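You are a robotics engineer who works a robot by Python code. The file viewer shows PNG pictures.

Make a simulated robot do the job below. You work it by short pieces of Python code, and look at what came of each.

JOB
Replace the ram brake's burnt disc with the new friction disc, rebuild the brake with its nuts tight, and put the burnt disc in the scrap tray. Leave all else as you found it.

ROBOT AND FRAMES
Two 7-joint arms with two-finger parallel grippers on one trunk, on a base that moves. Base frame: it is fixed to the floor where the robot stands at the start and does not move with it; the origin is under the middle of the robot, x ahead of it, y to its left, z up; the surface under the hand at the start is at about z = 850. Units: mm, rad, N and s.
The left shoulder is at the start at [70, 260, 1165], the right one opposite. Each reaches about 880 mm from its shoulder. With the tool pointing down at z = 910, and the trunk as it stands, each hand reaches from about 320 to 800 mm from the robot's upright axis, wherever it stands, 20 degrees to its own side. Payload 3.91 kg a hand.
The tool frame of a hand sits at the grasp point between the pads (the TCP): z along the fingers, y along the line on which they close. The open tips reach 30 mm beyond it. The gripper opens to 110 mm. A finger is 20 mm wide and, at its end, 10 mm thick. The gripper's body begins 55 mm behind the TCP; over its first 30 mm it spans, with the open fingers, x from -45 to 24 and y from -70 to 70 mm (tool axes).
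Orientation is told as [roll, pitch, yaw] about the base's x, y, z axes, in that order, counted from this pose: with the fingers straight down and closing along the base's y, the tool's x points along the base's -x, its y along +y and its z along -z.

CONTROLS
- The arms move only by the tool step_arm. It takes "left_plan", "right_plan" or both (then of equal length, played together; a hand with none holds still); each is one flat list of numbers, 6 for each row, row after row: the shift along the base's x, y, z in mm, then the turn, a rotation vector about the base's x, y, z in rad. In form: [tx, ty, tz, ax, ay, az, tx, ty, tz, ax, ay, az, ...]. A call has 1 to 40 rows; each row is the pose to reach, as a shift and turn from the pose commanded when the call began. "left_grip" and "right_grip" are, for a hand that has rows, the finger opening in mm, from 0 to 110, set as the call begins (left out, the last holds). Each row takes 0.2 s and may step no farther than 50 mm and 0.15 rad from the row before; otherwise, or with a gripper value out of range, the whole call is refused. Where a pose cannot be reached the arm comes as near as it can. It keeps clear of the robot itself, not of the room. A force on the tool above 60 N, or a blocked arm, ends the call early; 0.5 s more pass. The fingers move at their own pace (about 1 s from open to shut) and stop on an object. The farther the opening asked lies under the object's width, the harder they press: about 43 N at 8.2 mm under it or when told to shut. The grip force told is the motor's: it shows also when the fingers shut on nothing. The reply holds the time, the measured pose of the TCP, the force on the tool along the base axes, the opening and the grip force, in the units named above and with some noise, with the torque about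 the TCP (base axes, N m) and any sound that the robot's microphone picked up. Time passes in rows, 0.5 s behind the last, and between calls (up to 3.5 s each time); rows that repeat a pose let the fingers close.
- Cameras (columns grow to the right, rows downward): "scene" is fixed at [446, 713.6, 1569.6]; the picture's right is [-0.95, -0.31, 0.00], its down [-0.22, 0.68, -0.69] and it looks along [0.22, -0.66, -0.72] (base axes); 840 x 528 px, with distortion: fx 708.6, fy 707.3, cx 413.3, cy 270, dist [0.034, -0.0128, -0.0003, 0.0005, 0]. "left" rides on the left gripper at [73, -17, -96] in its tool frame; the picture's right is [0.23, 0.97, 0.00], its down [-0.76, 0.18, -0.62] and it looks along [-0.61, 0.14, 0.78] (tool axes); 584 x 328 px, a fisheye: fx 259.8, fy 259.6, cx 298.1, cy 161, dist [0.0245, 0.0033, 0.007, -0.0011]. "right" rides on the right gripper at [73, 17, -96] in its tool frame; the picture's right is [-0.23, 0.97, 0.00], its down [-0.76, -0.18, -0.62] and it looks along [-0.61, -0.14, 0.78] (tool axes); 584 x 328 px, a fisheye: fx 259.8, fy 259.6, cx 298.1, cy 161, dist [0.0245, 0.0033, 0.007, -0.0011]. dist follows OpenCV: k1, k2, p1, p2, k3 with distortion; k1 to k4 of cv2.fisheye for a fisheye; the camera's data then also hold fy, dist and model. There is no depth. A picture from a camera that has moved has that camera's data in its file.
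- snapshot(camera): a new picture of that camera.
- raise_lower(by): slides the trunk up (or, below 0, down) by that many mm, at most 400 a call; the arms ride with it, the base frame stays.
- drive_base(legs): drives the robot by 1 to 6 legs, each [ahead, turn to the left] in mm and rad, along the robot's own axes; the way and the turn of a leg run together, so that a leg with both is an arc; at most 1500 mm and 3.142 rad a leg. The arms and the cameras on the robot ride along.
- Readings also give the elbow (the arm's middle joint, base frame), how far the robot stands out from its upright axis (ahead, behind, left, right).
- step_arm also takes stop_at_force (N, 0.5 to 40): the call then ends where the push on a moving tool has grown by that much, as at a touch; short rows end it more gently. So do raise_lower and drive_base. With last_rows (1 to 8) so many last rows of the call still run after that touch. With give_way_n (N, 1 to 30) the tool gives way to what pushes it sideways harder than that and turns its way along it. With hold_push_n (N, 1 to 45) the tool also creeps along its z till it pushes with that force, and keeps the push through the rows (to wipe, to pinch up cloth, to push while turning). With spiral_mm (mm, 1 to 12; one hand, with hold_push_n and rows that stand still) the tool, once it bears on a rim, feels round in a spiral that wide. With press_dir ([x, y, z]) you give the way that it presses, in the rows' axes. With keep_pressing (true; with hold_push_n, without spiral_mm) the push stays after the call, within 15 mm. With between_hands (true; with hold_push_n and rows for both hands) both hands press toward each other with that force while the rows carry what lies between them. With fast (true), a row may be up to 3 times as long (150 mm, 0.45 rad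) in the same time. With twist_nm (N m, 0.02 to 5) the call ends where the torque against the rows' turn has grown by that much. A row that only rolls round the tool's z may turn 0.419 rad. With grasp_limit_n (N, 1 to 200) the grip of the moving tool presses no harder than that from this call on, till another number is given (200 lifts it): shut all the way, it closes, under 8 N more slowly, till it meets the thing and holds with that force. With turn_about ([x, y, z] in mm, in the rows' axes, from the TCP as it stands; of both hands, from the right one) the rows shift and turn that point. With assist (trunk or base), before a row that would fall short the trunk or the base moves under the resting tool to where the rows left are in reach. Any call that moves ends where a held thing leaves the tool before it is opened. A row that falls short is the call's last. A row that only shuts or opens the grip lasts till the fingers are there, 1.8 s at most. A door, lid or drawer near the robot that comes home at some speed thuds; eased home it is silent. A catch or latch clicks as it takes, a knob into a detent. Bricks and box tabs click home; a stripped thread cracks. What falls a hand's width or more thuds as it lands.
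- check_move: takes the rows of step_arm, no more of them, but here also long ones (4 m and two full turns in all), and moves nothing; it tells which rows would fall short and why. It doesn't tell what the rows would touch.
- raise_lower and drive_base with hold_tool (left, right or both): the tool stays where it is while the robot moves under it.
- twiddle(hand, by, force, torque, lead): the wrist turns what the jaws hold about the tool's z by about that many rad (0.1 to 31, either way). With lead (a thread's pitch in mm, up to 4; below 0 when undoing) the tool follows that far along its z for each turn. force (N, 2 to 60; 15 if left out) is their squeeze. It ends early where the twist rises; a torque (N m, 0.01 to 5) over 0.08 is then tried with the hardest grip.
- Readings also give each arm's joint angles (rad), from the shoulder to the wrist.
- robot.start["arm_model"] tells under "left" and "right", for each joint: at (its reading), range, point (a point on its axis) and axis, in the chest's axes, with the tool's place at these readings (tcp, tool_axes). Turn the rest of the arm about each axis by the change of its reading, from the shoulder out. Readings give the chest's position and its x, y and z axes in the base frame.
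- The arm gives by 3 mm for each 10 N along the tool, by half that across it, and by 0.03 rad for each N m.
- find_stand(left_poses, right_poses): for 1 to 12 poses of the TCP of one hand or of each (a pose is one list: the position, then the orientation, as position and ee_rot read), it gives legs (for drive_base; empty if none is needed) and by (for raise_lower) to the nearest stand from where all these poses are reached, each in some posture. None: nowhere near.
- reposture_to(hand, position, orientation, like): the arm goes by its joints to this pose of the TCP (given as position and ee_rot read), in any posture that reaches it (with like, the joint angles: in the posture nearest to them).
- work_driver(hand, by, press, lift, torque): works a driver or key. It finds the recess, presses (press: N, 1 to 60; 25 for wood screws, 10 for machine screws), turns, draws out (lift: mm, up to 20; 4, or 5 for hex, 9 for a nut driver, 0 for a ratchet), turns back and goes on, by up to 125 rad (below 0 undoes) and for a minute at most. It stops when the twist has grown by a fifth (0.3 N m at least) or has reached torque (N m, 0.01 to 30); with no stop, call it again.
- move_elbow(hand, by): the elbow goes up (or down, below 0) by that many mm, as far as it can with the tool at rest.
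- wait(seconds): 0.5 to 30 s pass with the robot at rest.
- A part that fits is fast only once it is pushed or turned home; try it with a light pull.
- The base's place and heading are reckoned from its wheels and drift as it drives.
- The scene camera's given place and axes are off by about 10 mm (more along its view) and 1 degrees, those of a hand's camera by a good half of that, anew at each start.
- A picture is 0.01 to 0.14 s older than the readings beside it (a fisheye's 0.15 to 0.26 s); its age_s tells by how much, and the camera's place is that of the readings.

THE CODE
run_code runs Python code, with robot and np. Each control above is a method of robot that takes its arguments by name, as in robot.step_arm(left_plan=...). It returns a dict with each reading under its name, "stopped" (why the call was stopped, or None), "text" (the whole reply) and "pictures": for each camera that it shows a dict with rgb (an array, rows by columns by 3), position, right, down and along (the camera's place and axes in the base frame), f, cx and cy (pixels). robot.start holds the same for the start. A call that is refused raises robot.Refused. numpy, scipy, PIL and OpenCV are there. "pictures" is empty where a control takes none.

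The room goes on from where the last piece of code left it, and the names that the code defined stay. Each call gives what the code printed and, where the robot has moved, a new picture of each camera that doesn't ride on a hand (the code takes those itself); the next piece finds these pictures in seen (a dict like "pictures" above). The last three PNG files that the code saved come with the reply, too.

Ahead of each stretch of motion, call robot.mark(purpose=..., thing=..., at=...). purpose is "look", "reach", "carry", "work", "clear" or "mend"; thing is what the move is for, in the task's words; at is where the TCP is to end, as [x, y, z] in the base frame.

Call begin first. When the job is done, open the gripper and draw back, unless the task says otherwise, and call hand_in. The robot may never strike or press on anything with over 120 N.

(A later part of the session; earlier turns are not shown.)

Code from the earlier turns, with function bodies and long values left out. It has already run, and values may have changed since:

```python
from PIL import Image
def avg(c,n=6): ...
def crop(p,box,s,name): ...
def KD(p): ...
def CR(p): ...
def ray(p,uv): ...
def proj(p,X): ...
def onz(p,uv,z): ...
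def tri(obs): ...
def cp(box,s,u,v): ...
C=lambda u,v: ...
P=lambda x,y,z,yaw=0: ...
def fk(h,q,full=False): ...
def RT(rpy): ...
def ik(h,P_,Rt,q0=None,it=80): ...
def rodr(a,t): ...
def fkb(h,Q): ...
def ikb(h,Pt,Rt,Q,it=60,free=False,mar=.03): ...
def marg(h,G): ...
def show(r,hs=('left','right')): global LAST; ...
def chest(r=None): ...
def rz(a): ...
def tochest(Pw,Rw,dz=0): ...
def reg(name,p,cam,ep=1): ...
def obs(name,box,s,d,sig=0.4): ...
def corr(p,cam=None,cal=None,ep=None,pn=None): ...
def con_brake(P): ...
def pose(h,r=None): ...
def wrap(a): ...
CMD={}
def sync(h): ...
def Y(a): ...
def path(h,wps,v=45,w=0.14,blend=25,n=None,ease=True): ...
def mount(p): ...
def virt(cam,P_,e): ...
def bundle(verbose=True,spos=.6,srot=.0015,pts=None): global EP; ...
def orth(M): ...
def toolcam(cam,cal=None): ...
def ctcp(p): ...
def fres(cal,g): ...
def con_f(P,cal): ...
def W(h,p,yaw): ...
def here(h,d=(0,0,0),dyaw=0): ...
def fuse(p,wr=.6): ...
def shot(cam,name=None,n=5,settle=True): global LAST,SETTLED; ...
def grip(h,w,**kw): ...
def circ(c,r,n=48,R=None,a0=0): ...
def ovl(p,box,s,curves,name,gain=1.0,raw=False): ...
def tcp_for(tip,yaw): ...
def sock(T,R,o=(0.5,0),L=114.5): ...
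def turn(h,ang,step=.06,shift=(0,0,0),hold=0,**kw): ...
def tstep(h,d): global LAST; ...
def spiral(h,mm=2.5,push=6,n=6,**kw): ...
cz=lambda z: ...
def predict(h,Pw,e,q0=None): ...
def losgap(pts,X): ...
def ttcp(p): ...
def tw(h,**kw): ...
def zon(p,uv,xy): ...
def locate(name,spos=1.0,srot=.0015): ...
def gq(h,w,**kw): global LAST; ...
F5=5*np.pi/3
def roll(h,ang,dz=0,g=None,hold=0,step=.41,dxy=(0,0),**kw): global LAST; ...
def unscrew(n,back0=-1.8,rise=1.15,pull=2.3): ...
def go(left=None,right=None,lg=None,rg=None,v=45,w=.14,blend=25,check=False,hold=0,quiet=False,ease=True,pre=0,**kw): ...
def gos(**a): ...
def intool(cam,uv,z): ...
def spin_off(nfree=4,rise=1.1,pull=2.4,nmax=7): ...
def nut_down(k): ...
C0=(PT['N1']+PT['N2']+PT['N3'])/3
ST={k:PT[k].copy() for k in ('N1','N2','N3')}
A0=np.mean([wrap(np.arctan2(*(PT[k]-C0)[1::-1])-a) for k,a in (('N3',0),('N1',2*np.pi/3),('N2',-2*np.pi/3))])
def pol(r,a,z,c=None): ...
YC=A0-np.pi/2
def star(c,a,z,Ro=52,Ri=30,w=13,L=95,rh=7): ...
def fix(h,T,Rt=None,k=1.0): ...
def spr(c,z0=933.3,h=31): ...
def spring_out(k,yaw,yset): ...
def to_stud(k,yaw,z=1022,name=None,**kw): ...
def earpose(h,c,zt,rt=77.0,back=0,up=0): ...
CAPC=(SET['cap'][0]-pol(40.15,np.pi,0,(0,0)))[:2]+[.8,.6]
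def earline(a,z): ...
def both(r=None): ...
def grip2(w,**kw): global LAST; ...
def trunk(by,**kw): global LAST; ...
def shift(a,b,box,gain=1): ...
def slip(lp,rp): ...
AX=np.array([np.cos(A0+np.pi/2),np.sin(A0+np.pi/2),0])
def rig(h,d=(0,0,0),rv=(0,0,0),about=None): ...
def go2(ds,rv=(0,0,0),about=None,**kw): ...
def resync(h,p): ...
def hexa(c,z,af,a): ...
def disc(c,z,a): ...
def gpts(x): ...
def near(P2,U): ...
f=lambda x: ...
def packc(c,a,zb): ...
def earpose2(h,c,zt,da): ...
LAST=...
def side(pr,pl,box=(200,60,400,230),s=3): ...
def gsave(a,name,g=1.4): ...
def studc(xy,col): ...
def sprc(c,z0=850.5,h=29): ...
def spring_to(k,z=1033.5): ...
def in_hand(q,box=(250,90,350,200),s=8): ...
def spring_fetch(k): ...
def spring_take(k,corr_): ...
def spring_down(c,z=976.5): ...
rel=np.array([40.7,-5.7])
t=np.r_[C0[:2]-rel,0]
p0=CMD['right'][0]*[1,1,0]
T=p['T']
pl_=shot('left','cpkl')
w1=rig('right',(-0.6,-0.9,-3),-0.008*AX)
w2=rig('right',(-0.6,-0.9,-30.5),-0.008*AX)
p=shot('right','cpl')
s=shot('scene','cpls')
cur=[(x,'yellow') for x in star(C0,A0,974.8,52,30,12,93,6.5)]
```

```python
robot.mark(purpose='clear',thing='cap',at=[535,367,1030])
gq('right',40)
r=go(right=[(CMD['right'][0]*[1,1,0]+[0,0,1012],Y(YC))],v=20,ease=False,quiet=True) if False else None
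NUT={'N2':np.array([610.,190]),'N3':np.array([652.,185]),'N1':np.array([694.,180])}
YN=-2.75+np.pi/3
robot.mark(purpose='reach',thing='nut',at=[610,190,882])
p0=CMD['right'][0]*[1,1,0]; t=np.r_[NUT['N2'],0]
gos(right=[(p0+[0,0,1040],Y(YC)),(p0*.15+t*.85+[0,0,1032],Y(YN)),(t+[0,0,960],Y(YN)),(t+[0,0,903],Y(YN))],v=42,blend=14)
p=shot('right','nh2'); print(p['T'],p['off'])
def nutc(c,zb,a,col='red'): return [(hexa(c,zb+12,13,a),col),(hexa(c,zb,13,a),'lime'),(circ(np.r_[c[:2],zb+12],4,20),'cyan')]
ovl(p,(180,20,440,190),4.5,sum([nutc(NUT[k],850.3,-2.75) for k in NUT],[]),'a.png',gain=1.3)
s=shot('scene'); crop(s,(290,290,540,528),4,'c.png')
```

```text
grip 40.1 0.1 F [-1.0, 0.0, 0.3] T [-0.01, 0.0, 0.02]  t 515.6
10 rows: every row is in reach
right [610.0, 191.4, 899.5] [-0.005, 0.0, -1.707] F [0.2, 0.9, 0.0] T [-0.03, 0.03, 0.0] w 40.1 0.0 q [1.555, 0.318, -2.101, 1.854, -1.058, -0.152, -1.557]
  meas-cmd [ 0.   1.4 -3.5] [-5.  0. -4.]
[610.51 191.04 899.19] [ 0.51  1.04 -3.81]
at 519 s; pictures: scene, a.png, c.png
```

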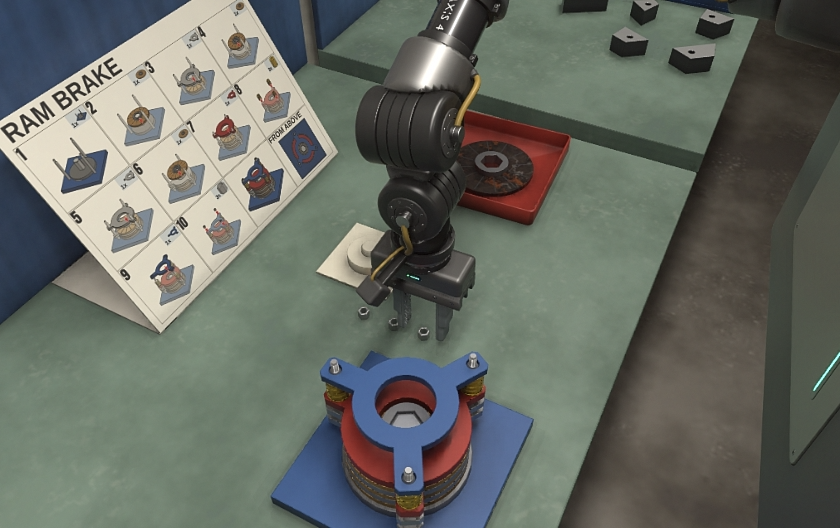

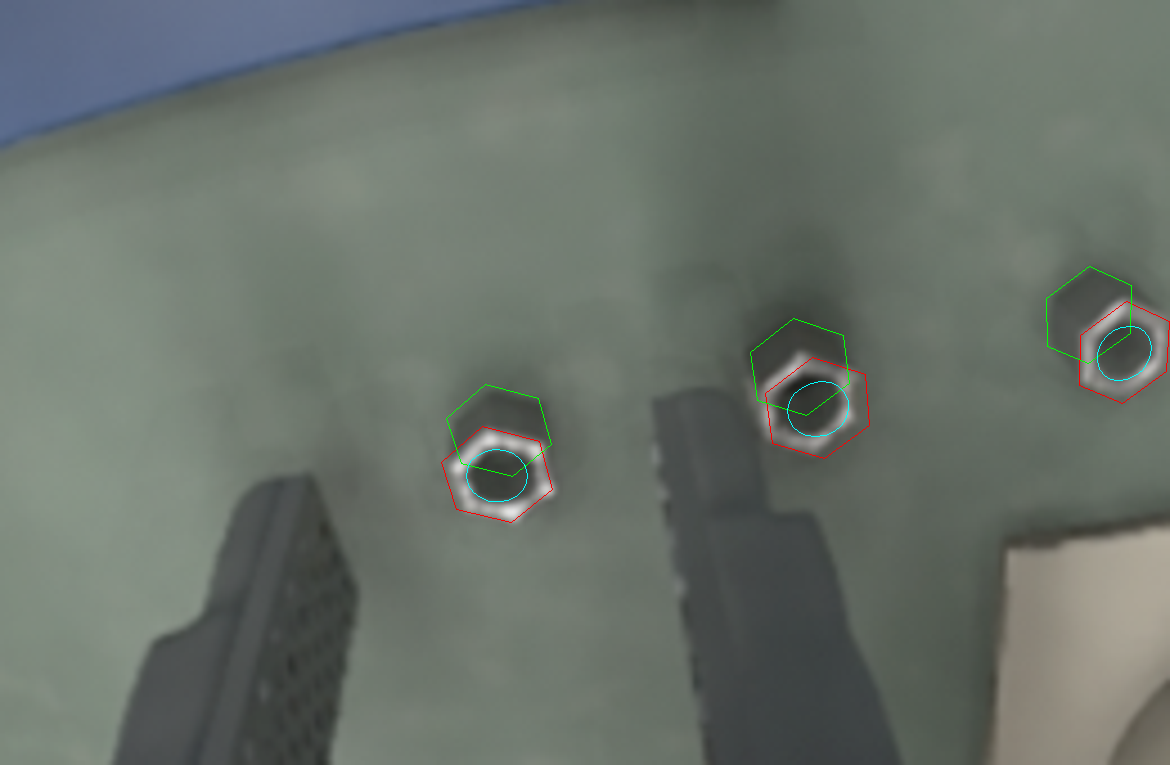

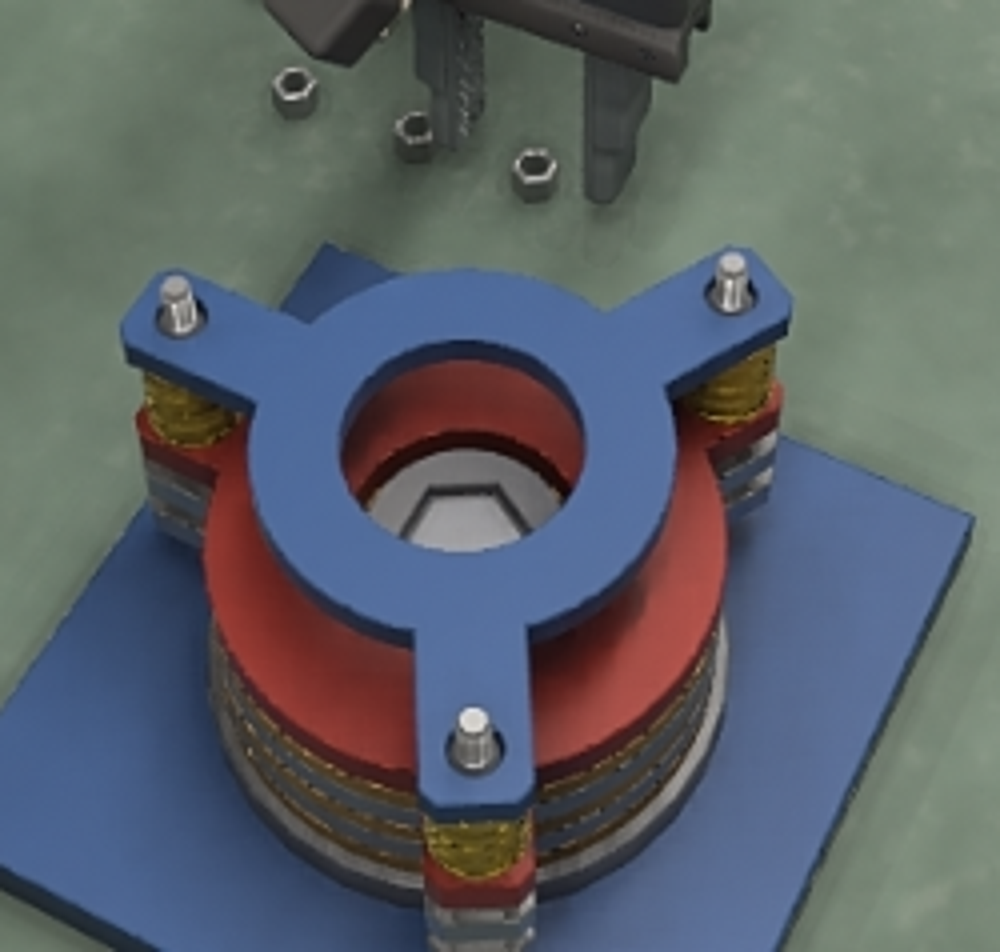

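```python
NUT['N2']=np.array([610.3,189.7]); NUT['N3']=np.array([650.6,185.7]); NUT['N1']=np.array([693.8,180.3])
r=go(right=[(np.r_[NUT['N2']+[-0.2,-0.5],883.0],Y(YN))],v=4,rg=24,stop_at_force=5,ease=False)
p=shot('right','ng2'); print(p['T'],p['off'])
ovl(p,(250,90,350,180),8,nutc(NUT['N2'],850.3,-2.75)+nutc(p['T'],p['T'][2]-32,YN,'yellow')[:1],'a.png',gain=1.4)
```

```text
right [610.3, 189.7, 881.2] [-0.004, -0.001, -1.7] F [0.1, 0.2, -0.6] T [0.02, -0.01, 0.0] w 23.6 0.2 q [1.539, 0.305, -2.145, 1.827, -1.009, -0.168, -1.578]
  meas-cmd [ 0.2  0.5 -1.8] [-4. -1.  3.]
[609.57 188.89 880.6 ] [-0.53 -0.31 -2.4 ]
at 521 s; pictures: scene, a.png
```

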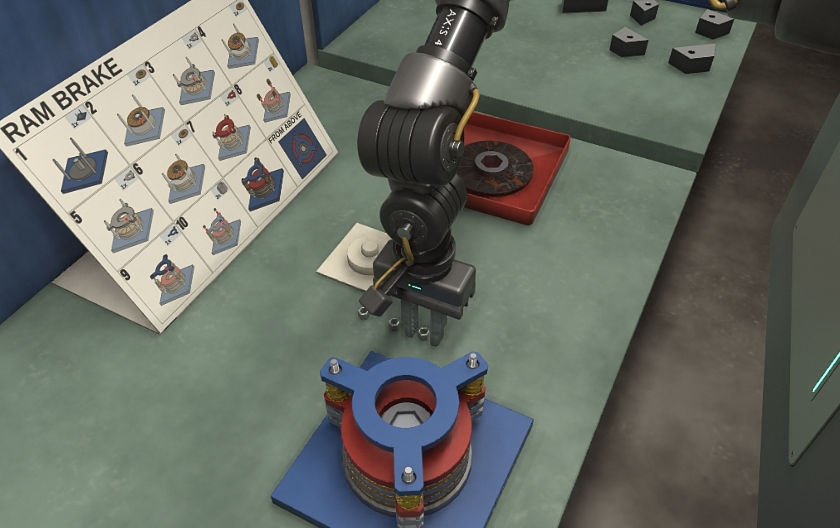

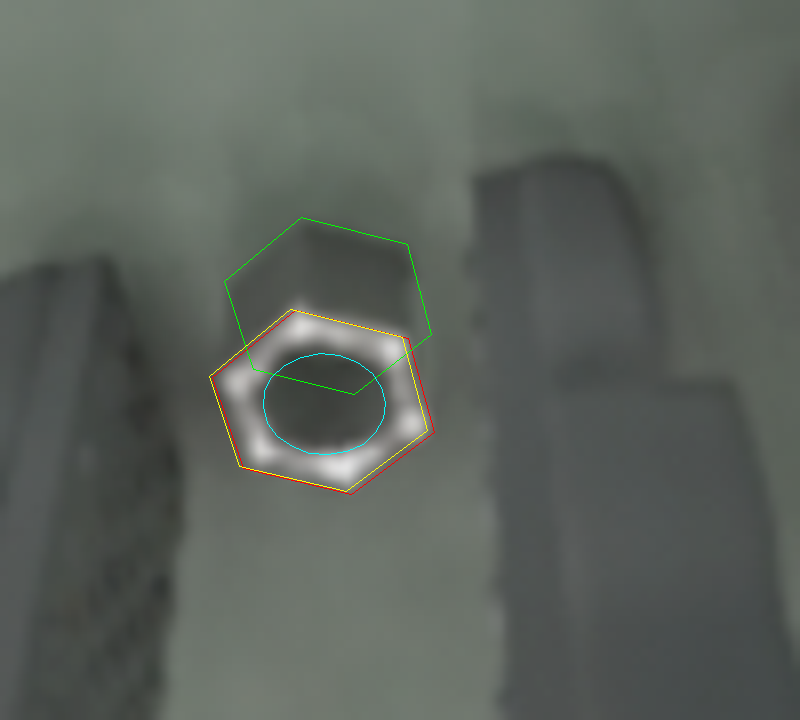

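```python
CMD['right'][0][2]-=2.2
d=np.array([0.3,0.6,1.3])
r=robot.step_arm(right_plan=[*map(float,d),0,0,0],right_grip=0,grasp_limit_n=15); LAST=r; CMD['right'][0]+=d; show(r,('right',))
g=shot('right','ng2b'); print(g['T'],g['w'],LAST['right_finger_force'])
Y0={'N2':-0.11,'N3':-0.61,'N1':0.11}
def nut_carry(k,z=1023.5):
    t=np.r_[ST[k][:2],0]; p0=CMD['right'][0]*[1,1,0]; y=CMD['right'][1][2]; y1=Y0[k]; d=(t-p0)/np.linalg.norm(t-p0)
    robot.mark(purpose='carry',thing='nut onto its stud',at=[float(t[0]),float(t[1]),1014.])
    gos(right=[(p0+[0,0,915],Y(y)),(p0+d*30+[0,0,1040],Y(y+(y1-y)*.5)),(t+[0,0,1040],Y(y1)),(t+[0,0,z+2],Y(y1))],v=40,blend=14)
    go(right=[(t+[0,0,z],Y(y1))],v=4,quiet=True) if False else None
    p=shot('right','nk'+k); print(p['T'],p['off'],p['w']); return p
def nutview(p,k,zb):
    y=CMD['right'][1][2]
    cur=[(circ(np.r_[ST[k][:2],974.8],6.5,24),'yellow'),(circ(np.r_[ST[k][:2],988.7],3.5,24),'yellow')]+nutc(p['T'],zb,y)+[(x,'yellow') for x in star(C0,A0,974.8,52,30,12,93,6.5)]
    return ovl(p,(235,60,365,180),7,cur,None,gain=1.4)
p=nut_carry('N2')
DZN=g['T'][2]-850.3; print(DZN)
a=nutview(p,'N2',p['T'][2]-DZN); a.save('a.png')
```

```text
right [611.2, 188.6, 882.7] [-0.004, -0.001, -1.702] F [-0.4, 0.0, -0.5] T [0.01, -0.02, -0.03] w 14.4 0.0 q [1.541, 0.305, -2.145, 1.827, -1.009, -0.164, -1.578]
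[610.98 188.61 881.57] 12.3 14.4
15 rows: every row is in reach
right [524.1, 301.8, 1024.2] [0.002, 0.001, -0.11] F [0.6, -0.5, -1.0] T [-0.01, 0.0, 0.01] w 12.3 14.0 q [1.843, 0.023, -1.97, 2.189, -1.096, 0.005, -2.543]
  meas-cmd [-0.56  1.   -1.3 ] [2. 1. 0.]
[ 524.51  301.53 1024.65] [-0.14  0.73 -0.85] 12.3
31.26831136304952
at 526 s; pictures: scene, a.png
```

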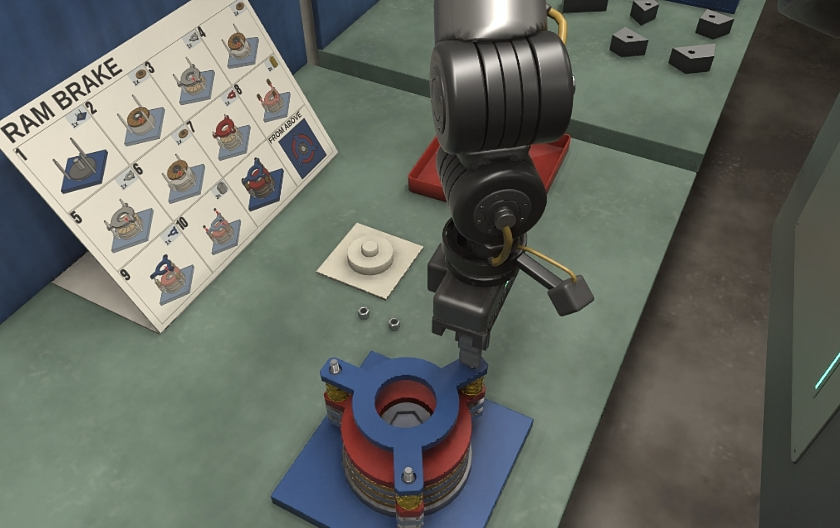

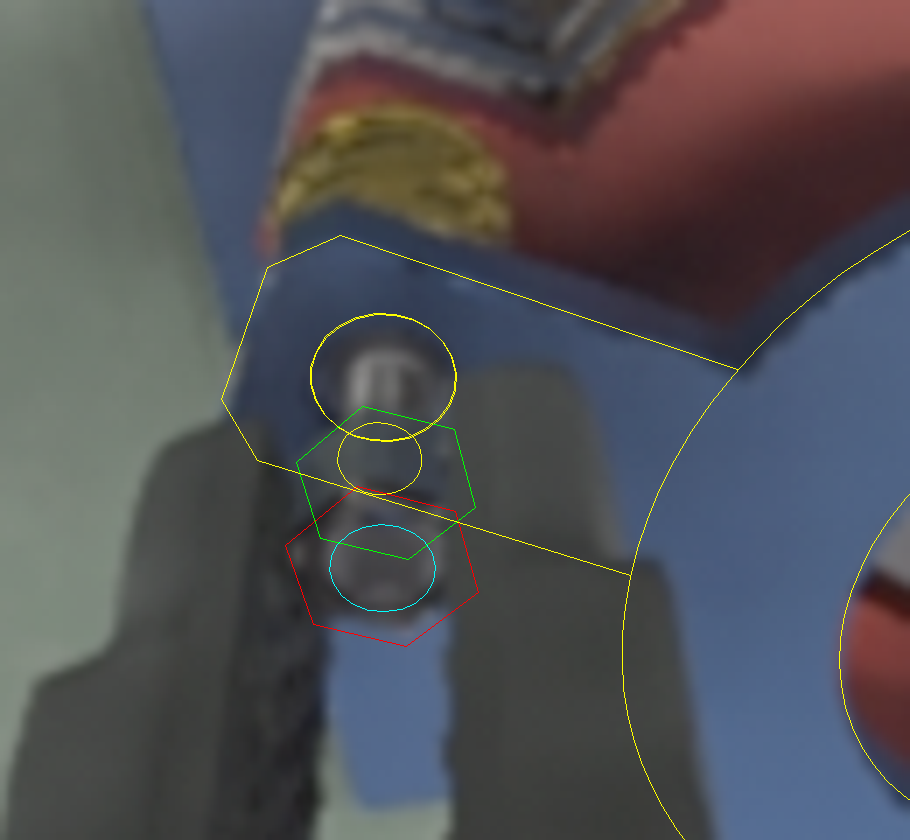

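```python
def big(q,box=(265,100,315,160),s=12,gain=1.8,cur=[]): return np.array(ovl(q,box,s,cur,None,gain=gain))
p2=shot('right','nkN2b',n=12)
Image.fromarray(np.hstack([big(g),big(p2)])).save('a.png')
Image.fromarray(np.hstack([big(g,cur=nutc(g['T'],850.3,YN)),big(p2,cur=nutc(p2['T'],p2['T'][2]-DZN,-0.11)+[(circ(np.r_[ST['N2'][:2],974.8],4,24),'yellow')])])).save('b.png')
```

```text
at 526 s; pictures: a.png, b.png
```

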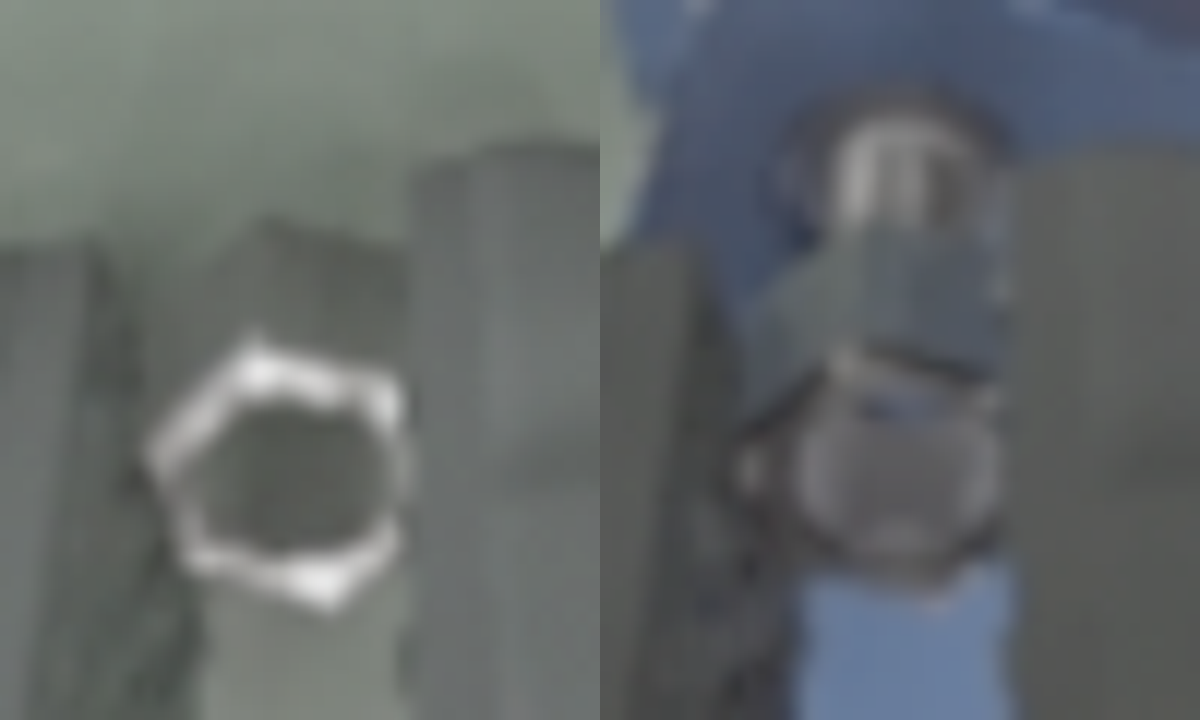

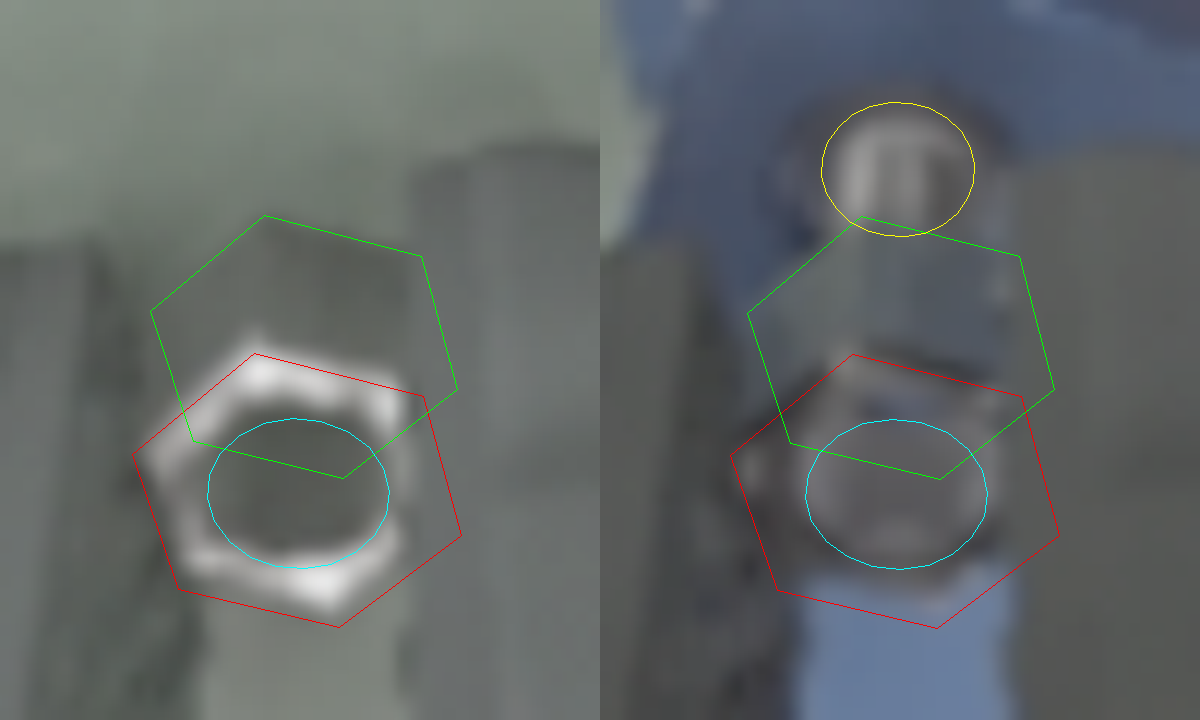

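```python
t=CMD['right'][0].copy(); t[:2]+=[0.1,-0.5]
r=go(right=[(np.r_[t[:2],1010],Y(-0.11))],v=1.5,stop_at_force=2.5,ease=False); print(CMD['right'])
p=shot('right','nlN2'); print(p['T'],p['off'],LAST['right_force'])
Image.fromarray(np.hstack([big(p),big(p,cur=nutc(p['T'],p['T'][2]-DZN,-0.11)+[(circ(np.r_[ST['N2'][:2],974.8],6.5,24),'yellow')])])).save('b.png')
```

```text
STOPPED: stopped in row 5 (right hand): the force on the tool changed by as much as was asked; the commanded pose now lies on the row's line, as far along as the tool got
right [525.8, 301.0, 1021.4] [0.001, 0.001, -0.111] F [-0.9, -0.7, 1.1] T [-0.03, 0.01, 0.02] w 12.3 13.8 q [1.836, 0.019, -1.974, 2.178, -1.098, 0.002, -2.548]
[array([ 524.68,  300.67, 1021.39]), array([ 0.  ,  0.  , -0.11])]
[ 525.    302.2  1021.31] [ 0.32  1.53 -0.08] [0.2, -0.1, -0.1]
at 528 s; pictures: scene, b.png
```

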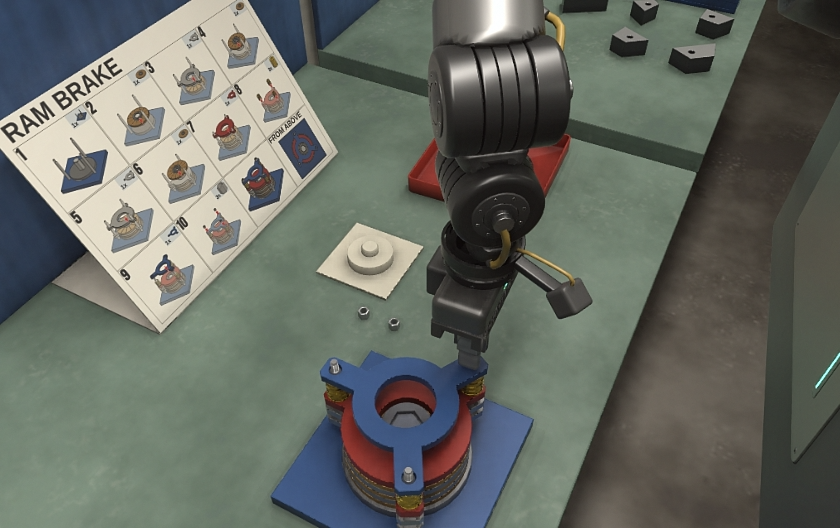

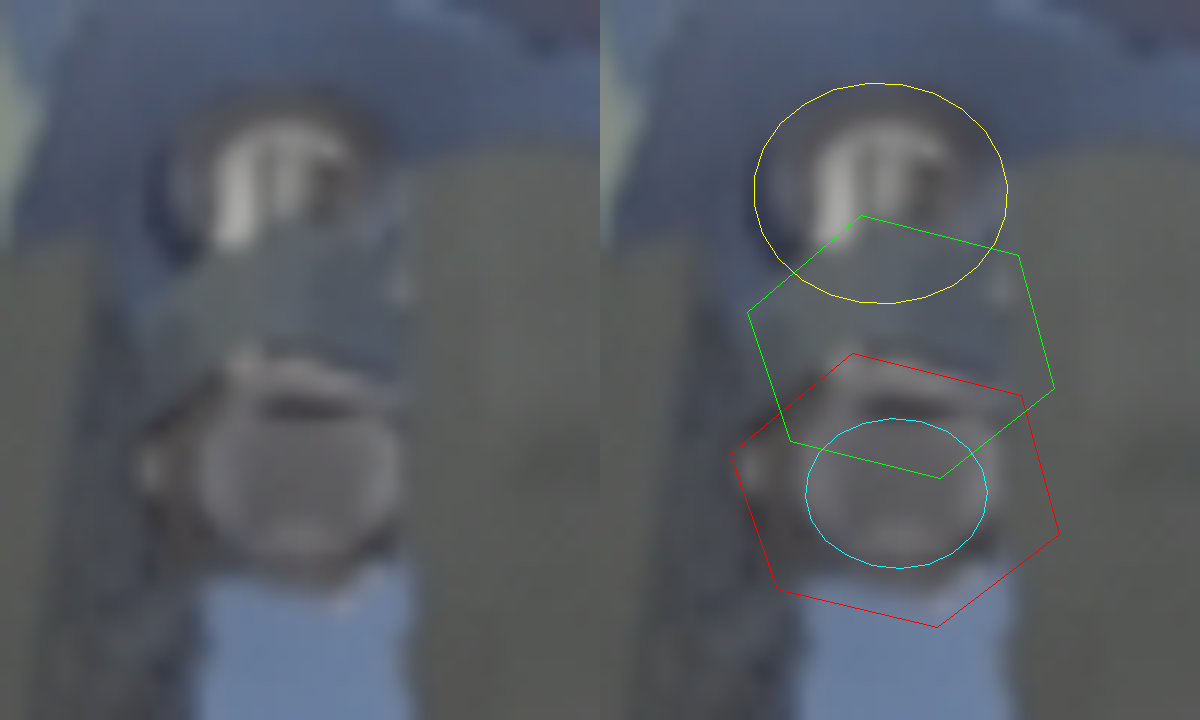

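```python
CMD['right'][0]=np.array([525.1,301.9,1021.3])
t=np.array([524.7,300.6])
r=go(right=[(np.r_[t,1021.3],Y(-0.11)),(np.r_[t,1010],Y(-0.11))],v=1.3,blend=0.2,stop_at_force=3,ease=False); print(CMD['right'])
p=shot('right','nlN2'); print(p['T'],p['off'],LAST['right_force'])
Image.fromarray(np.hstack([big(p),big(p,cur=nutc(p['T'],p['T'][2]-DZN,-0.11)+[(circ(np.r_[ST['N2'][:2],974.8],6.5,24),'yellow')])])).save('b.png')
```

```text
STOPPED: stopped in row 8 (right hand): the force on the tool changed by as much as was asked; the commanded pose now lies on the row's line, as far along as the tool got
right [526.5, 299.9, 1016.4] [0.002, 0.001, -0.111] F [-2.4, 2.1, -0.4] T [0.08, 0.05, 0.0] w 12.3 14.3 q [1.824, 0.023, -1.983, 2.178, -1.094, -0.014, -2.553]
[array([ 524.7,  300.6, 1016.4]), array([ 0.  ,  0.  , -0.11])]
[ 526.6   300.01 1016.28] [ 1.9  -0.59 -0.12] [-1.5, 1.9, 0.1]
at 531 s; pictures: scene, b.png
```

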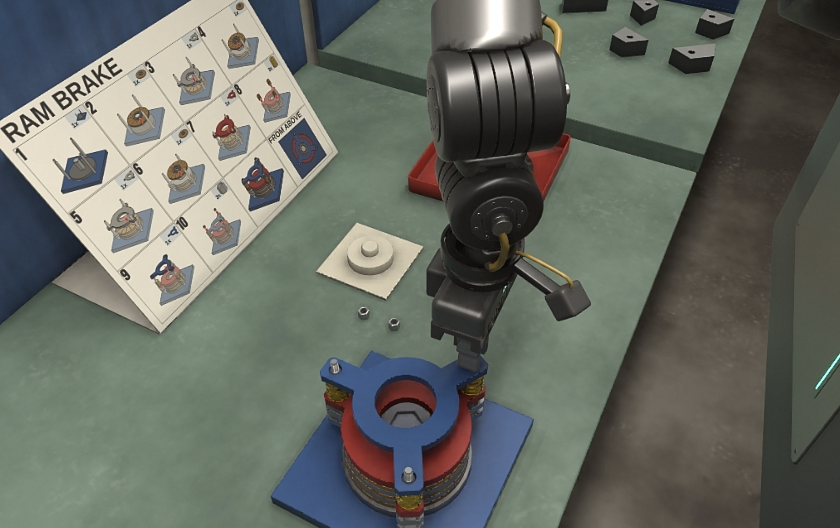

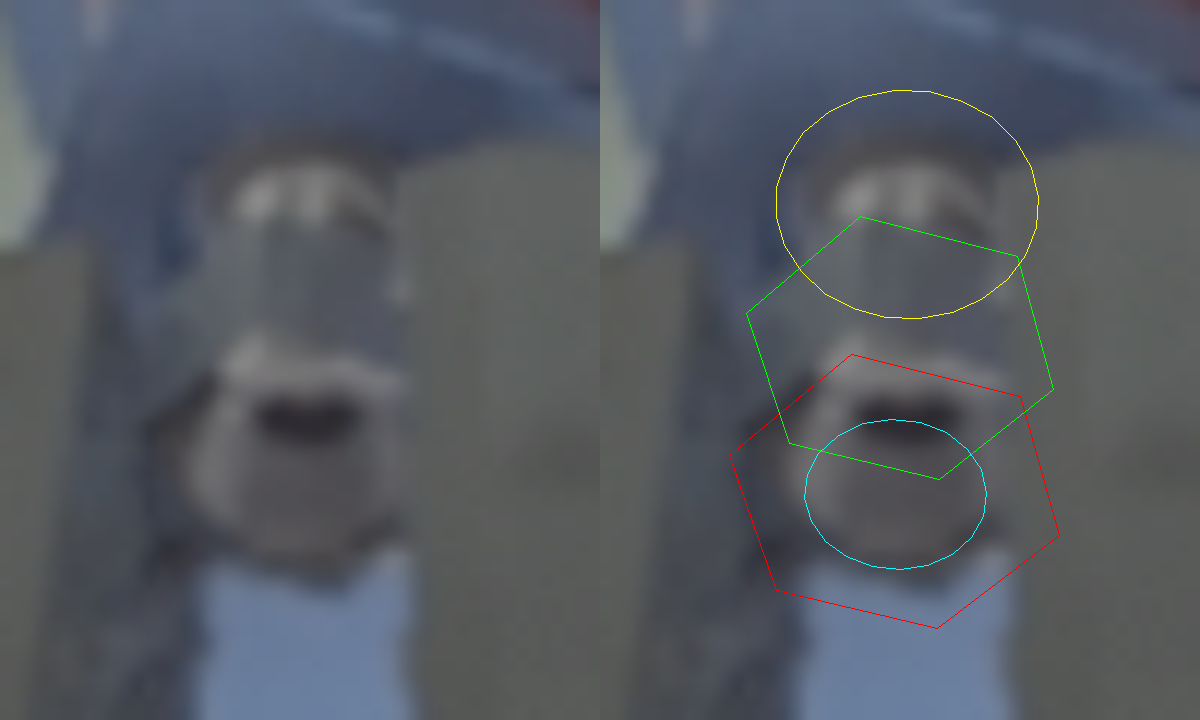

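```python
robot.mark(purpose='work',thing='nut: run it down the stud',at=[524.7,300.8,1006.])
def stroke(ang=-F5,g=None,push=3,dz=0,dxy=(0,0),tw_=0.15,**kw):
    if push: kw['hold_push_n']=push
    r=roll('right',ang,dz=dz,g=g,dxy=dxy,twist_nm=tw_,**kw)
    if push: CMD['right'][0][2]=r['right_position'][2]
    ex=[l for l in r['text'].split('\n') if not l.startswith(('t:','left','right','trunk','robot x','stands','chest','stopped'))]
    if ex: print('   ','|'.join(ex))
    return r
print(F5)
r=stroke(dxy=(-0.3,0.3))
p=shot('right','ns1'); print(p['T'],p['off'],LAST['right_force'])
yy=CMD['right'][1][2]
Image.fromarray(np.hstack([big(p),big(p,cur=nutc(p['T'],p['T'][2]-DZN,yy)+[(circ(np.r_[ST['N2'][:2],974.8],6.5,24),'yellow')])])).save('b.png')
```

```text
5.235987755982989
  roll -5.24 [524.9, 299.9, 1014.9] [-0.002, -0.004, 0.933] F [-1.4, 3.1, 2.2] T [0.2, 0.04, 0.01] w 12.3 13.7 j5,7 -1.379 2.669 t 533.9 
[ 524.96  300.22 1014.64] [ 0.56 -0.68 -0.26] [-2.1, 3.0, 2.7]
at 534 s; pictures: scene, b.png
```

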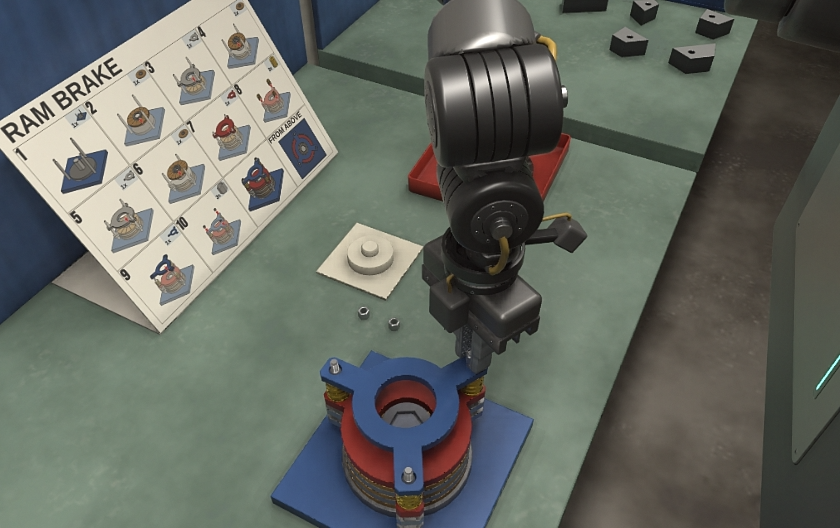

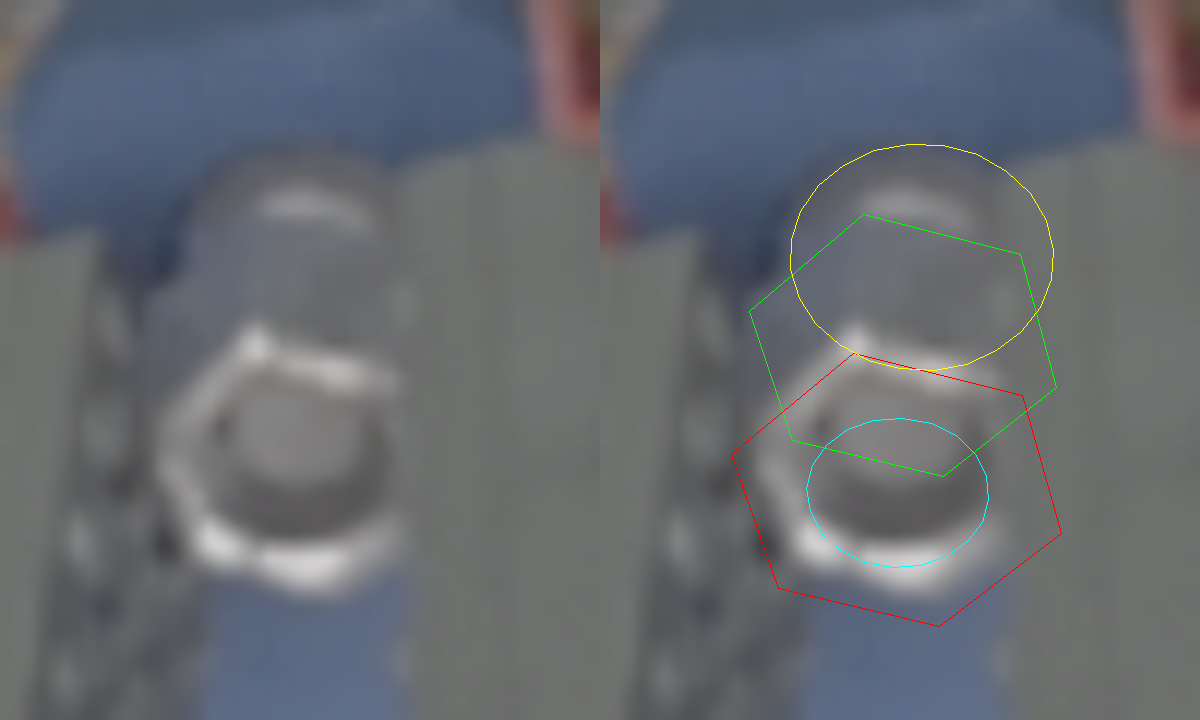

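```python
def back(dz=0,dxy=(0,0),ang=F5): return roll('right',ang,dz=dz,g=22,dxy=dxy)
r=back(dxy=(-0.3,0.4))
p=shot('right','ns2a'); print(p['T'],p['off'],LAST['right_force']); yy=CMD['right'][1][2]
A_=np.hstack([big(p),big(p,cur=nutc(ST['N2'],982,yy)+[(circ(np.r_[ST['N2'][:2],974.8],6.5,24),'yellow')])])
Image.fromarray(A_).save('a.png')
r=stroke(g=0,grasp_limit_n=15)
p=shot('right','ns2'); print(p['T'],p['off'],LAST['right_force'])
yy=CMD['right'][1][2]
Image.fromarray(np.hstack([big(p),big(p,cur=nutc(ST['N2'],981,yy)+[(circ(np.r_[ST['N2'][:2],974.8],6.5,24),'yellow')])])).save('b.png')
```

```text
roll 5.24 [525.3, 298.5, 1013.8] [-0.002, -0.001, -0.107] F [-0.1, 0.1, 0.1] T [0.03, -0.01, 0.0] w 21.4 0.1 j5,7 -1.084 -2.562 t 538.8 
[ 526.22  298.63 1012.92] [ 2.12 -2.67 -1.98] [0.0, -0.2, 0.6]
  roll -5.24 [526.8, 301.9, 1011.5] [0.002, -0.005, 0.936] F [-0.9, 4.3, 1.0] T [0.1, 0.04, 0.02] w 12.3 13.4 j5,7 -1.372 2.658 t 543.8 
[ 526.25  301.41 1011.16] [ 2.15  0.11 -0.34] [-0.2, 3.7, 2.2]
at 544 s; pictures: scene, a.png, b.png
```

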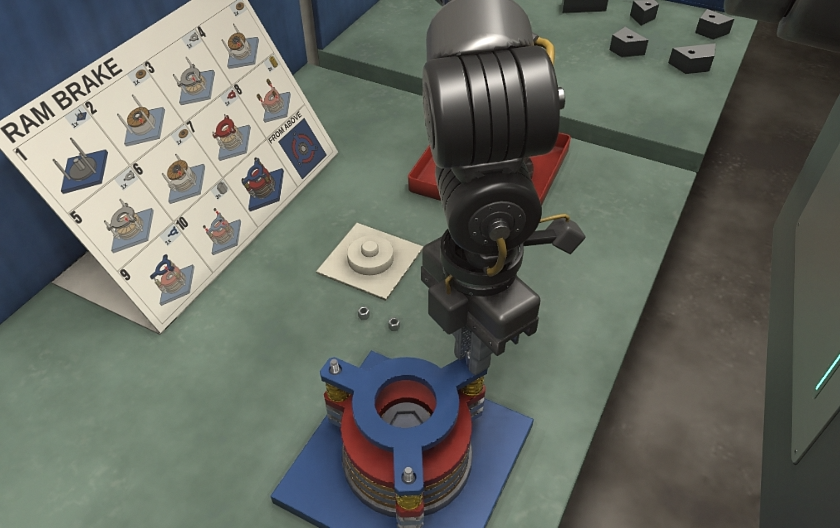

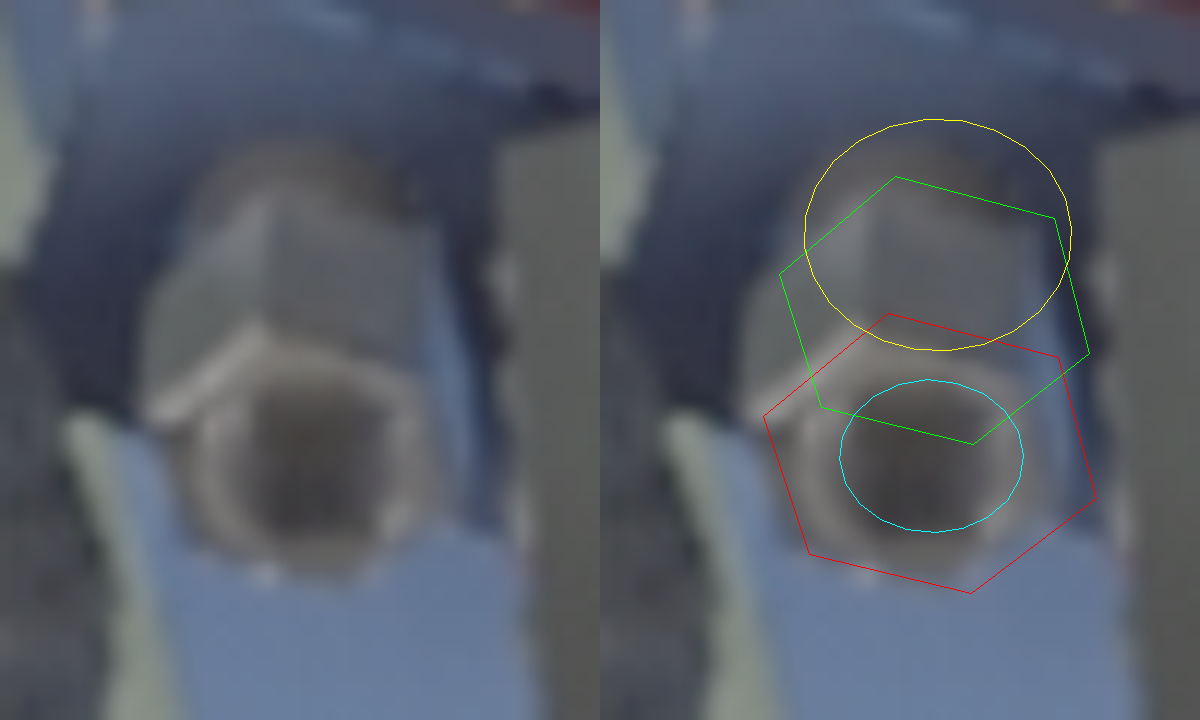

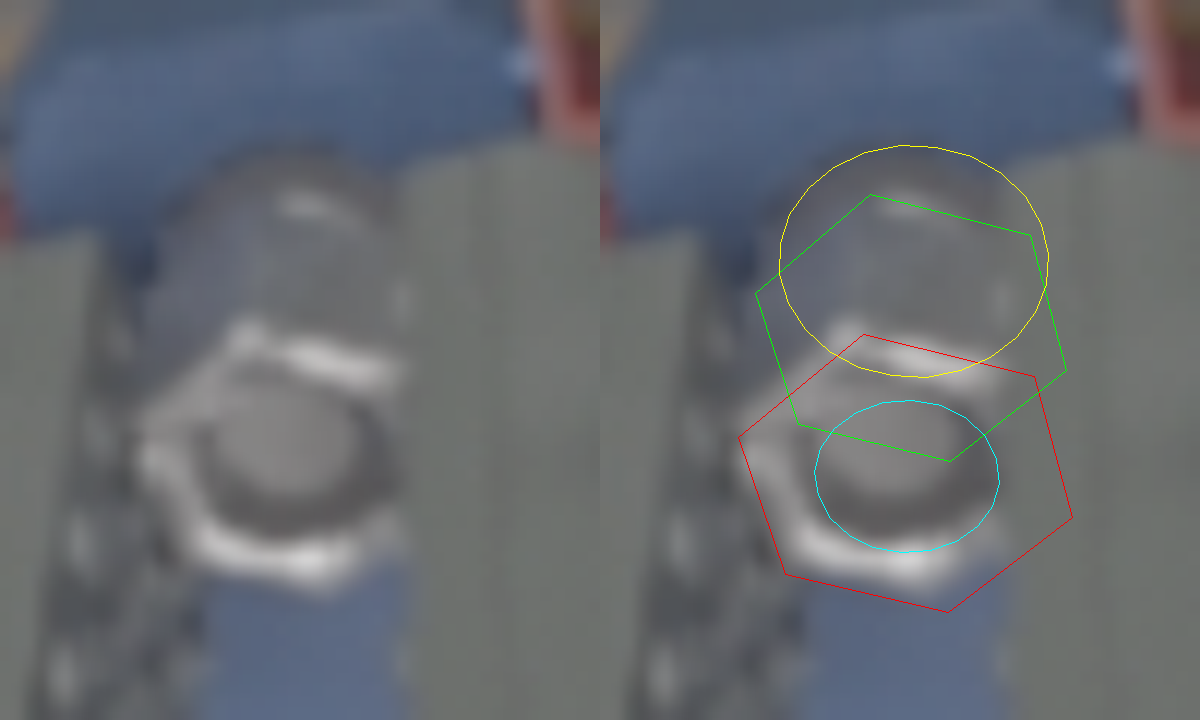

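```python
def cycle(dzb=0,dxy=(0,0)):
    back(dz=dzb,dxy=dxy); return stroke(g=0,push=0,dz=-1.04,grasp_limit_n=15)
for i in range(2):
    r=cycle(0.9 if i==0 else 0)
    if r['stopped']: break
p=shot('right','ns4'); print(p['T'],p['off'],LAST['right_force'])
yy=CMD['right'][1][2]
Image.fromarray(np.hstack([big(p),big(p,cur=nutc(ST['N2'],977,yy)+[(circ(np.r_[ST['N2'][:2],974.8],6.5,24),'yellow')])])).save('b.png')
```

```text
roll 5.24 [525.6, 299.0, 1012.3] [-0.004, -0.006, -0.104] F [-0.1, 0.0, 0.0] T [-0.03, 0.03, 0.03] w 21.7 0.1 j5,7 -1.087 -2.557 t 548.6 
  roll -5.24 [525.6, 303.2, 1011.4] [-0.006, -0.007, 0.932] F [1.0, 4.9, -0.1] T [0.16, 0.0, 0.03] w 12.8 13.4 j5,7 -1.204 2.681 t 552.7 
  roll 5.24 [526.7, 299.1, 1011.6] [-0.005, -0.004, -0.107] F [-0.2, -0.4, 0.6] T [0.01, -0.02, 0.02] w 21.6 0.1 j5,7 -0.998 -2.553 t 557.0 
  roll -5.24 [525.6, 301.7, 1010.8] [0.001, -0.002, 0.935] F [-2.4, 5.1, 2.0] T [0.19, 0.01, 0.01] w 12.7 14.0 j5,7 -1.203 2.67 t 561.1 
[ 525.8   301.62 1010.18] [ 1.7   0.32 -0.14] [-1.4, 4.9, 1.8]
at 562 s; pictures: scene, b.png
```

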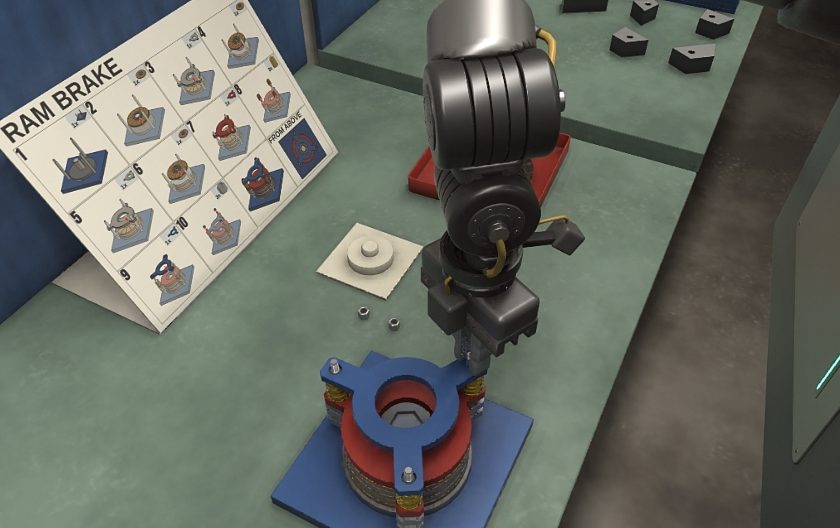

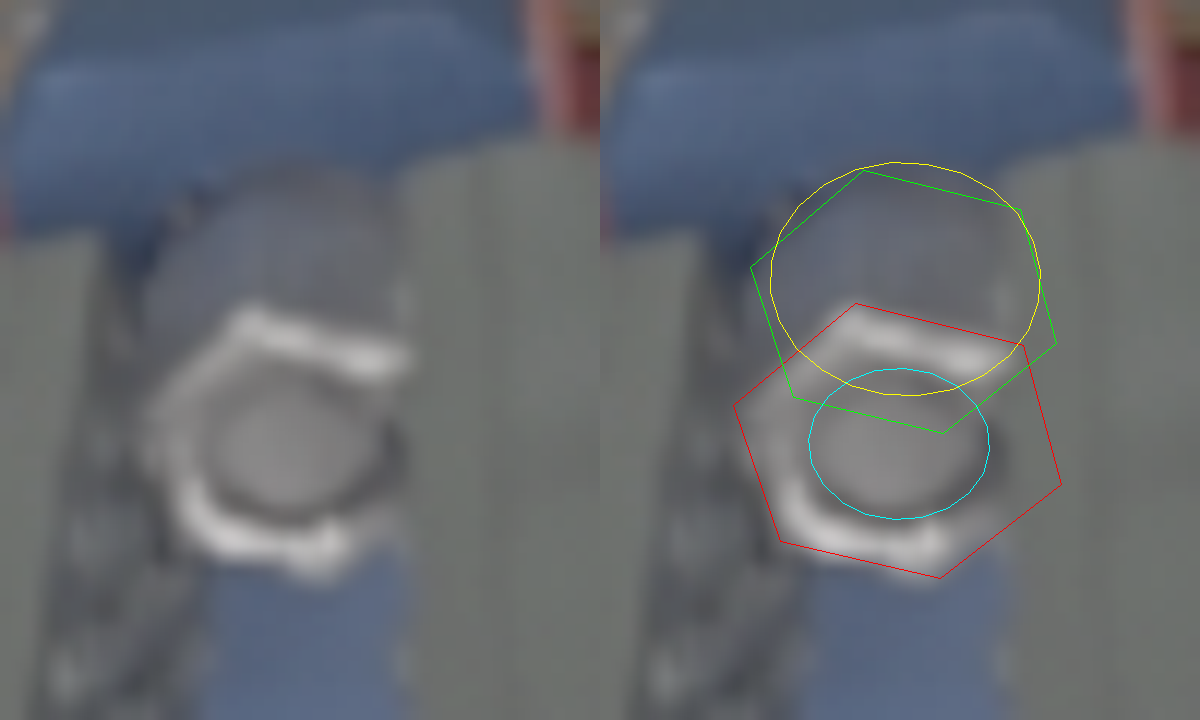

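```python
for i in range(3):
    r=cycle(0,(-0.5,0.9) if i==0 else (0,0))
    if r['stopped']: break
p=shot('right','ns6'); print(p['T'],p['off'],LAST['right_force'],LAST['right_ft_torque'],CMD['right'])
yy=CMD['right'][1][2]
Image.fromarray(np.hstack([big(p),big(p,cur=nutc(ST['N2'],974.8,yy)+[(circ(np.r_[ST['N2'][:2],974.8],6.5,24),'yellow')])])).save('b.png')
```

```text
roll 5.24 [525.6, 300.3, 1009.7] [-0.005, 0.0, -0.105] F [-1.3, 0.2, 0.0] T [0.01, 0.01, 0.0] w 21.5 0.0 j5,7 -1.002 -2.553 t 566.2 
  roll -5.24 [525.4, 300.8, 1009.2] [0.0, -0.006, 0.934] F [-1.1, 2.3, 0.2] T [-0.02, 0.09, -0.02] w 12.4 14.4 j5,7 -1.208 2.672 t 570.3 
  roll 5.24 [525.7, 300.0, 1009.2] [-0.001, -0.002, -0.105] F [-1.5, 0.1, 0.0] T [0.03, -0.01, -0.01] w 21.3 0.0 j5,7 -0.993 -2.557 t 573.9 
STOP stopped in row 14 (right hand): the torque grew by the amount asked; the commanded pose is now the measured one
  roll -5.24 [525.9, 300.0, 1009.9] [0.003, -0.003, 0.946] F [0.3, 0.1, 0.1] T [-0.02, -0.02, 0.05] w 13.2 14.5 j5,7 -1.203 2.658 t 578.1 
[ 525.8   300.3  1008.82] [ 2.2  -1.9  -1.08] [-1.0, 0.4, 1.2] [0.0, 0.04, 0.06] [array([ 523.6,  302.2, 1009.9]), array([ 0.  ,  0.  , -5.34])]
at 579 s; pictures: scene, b.png
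```

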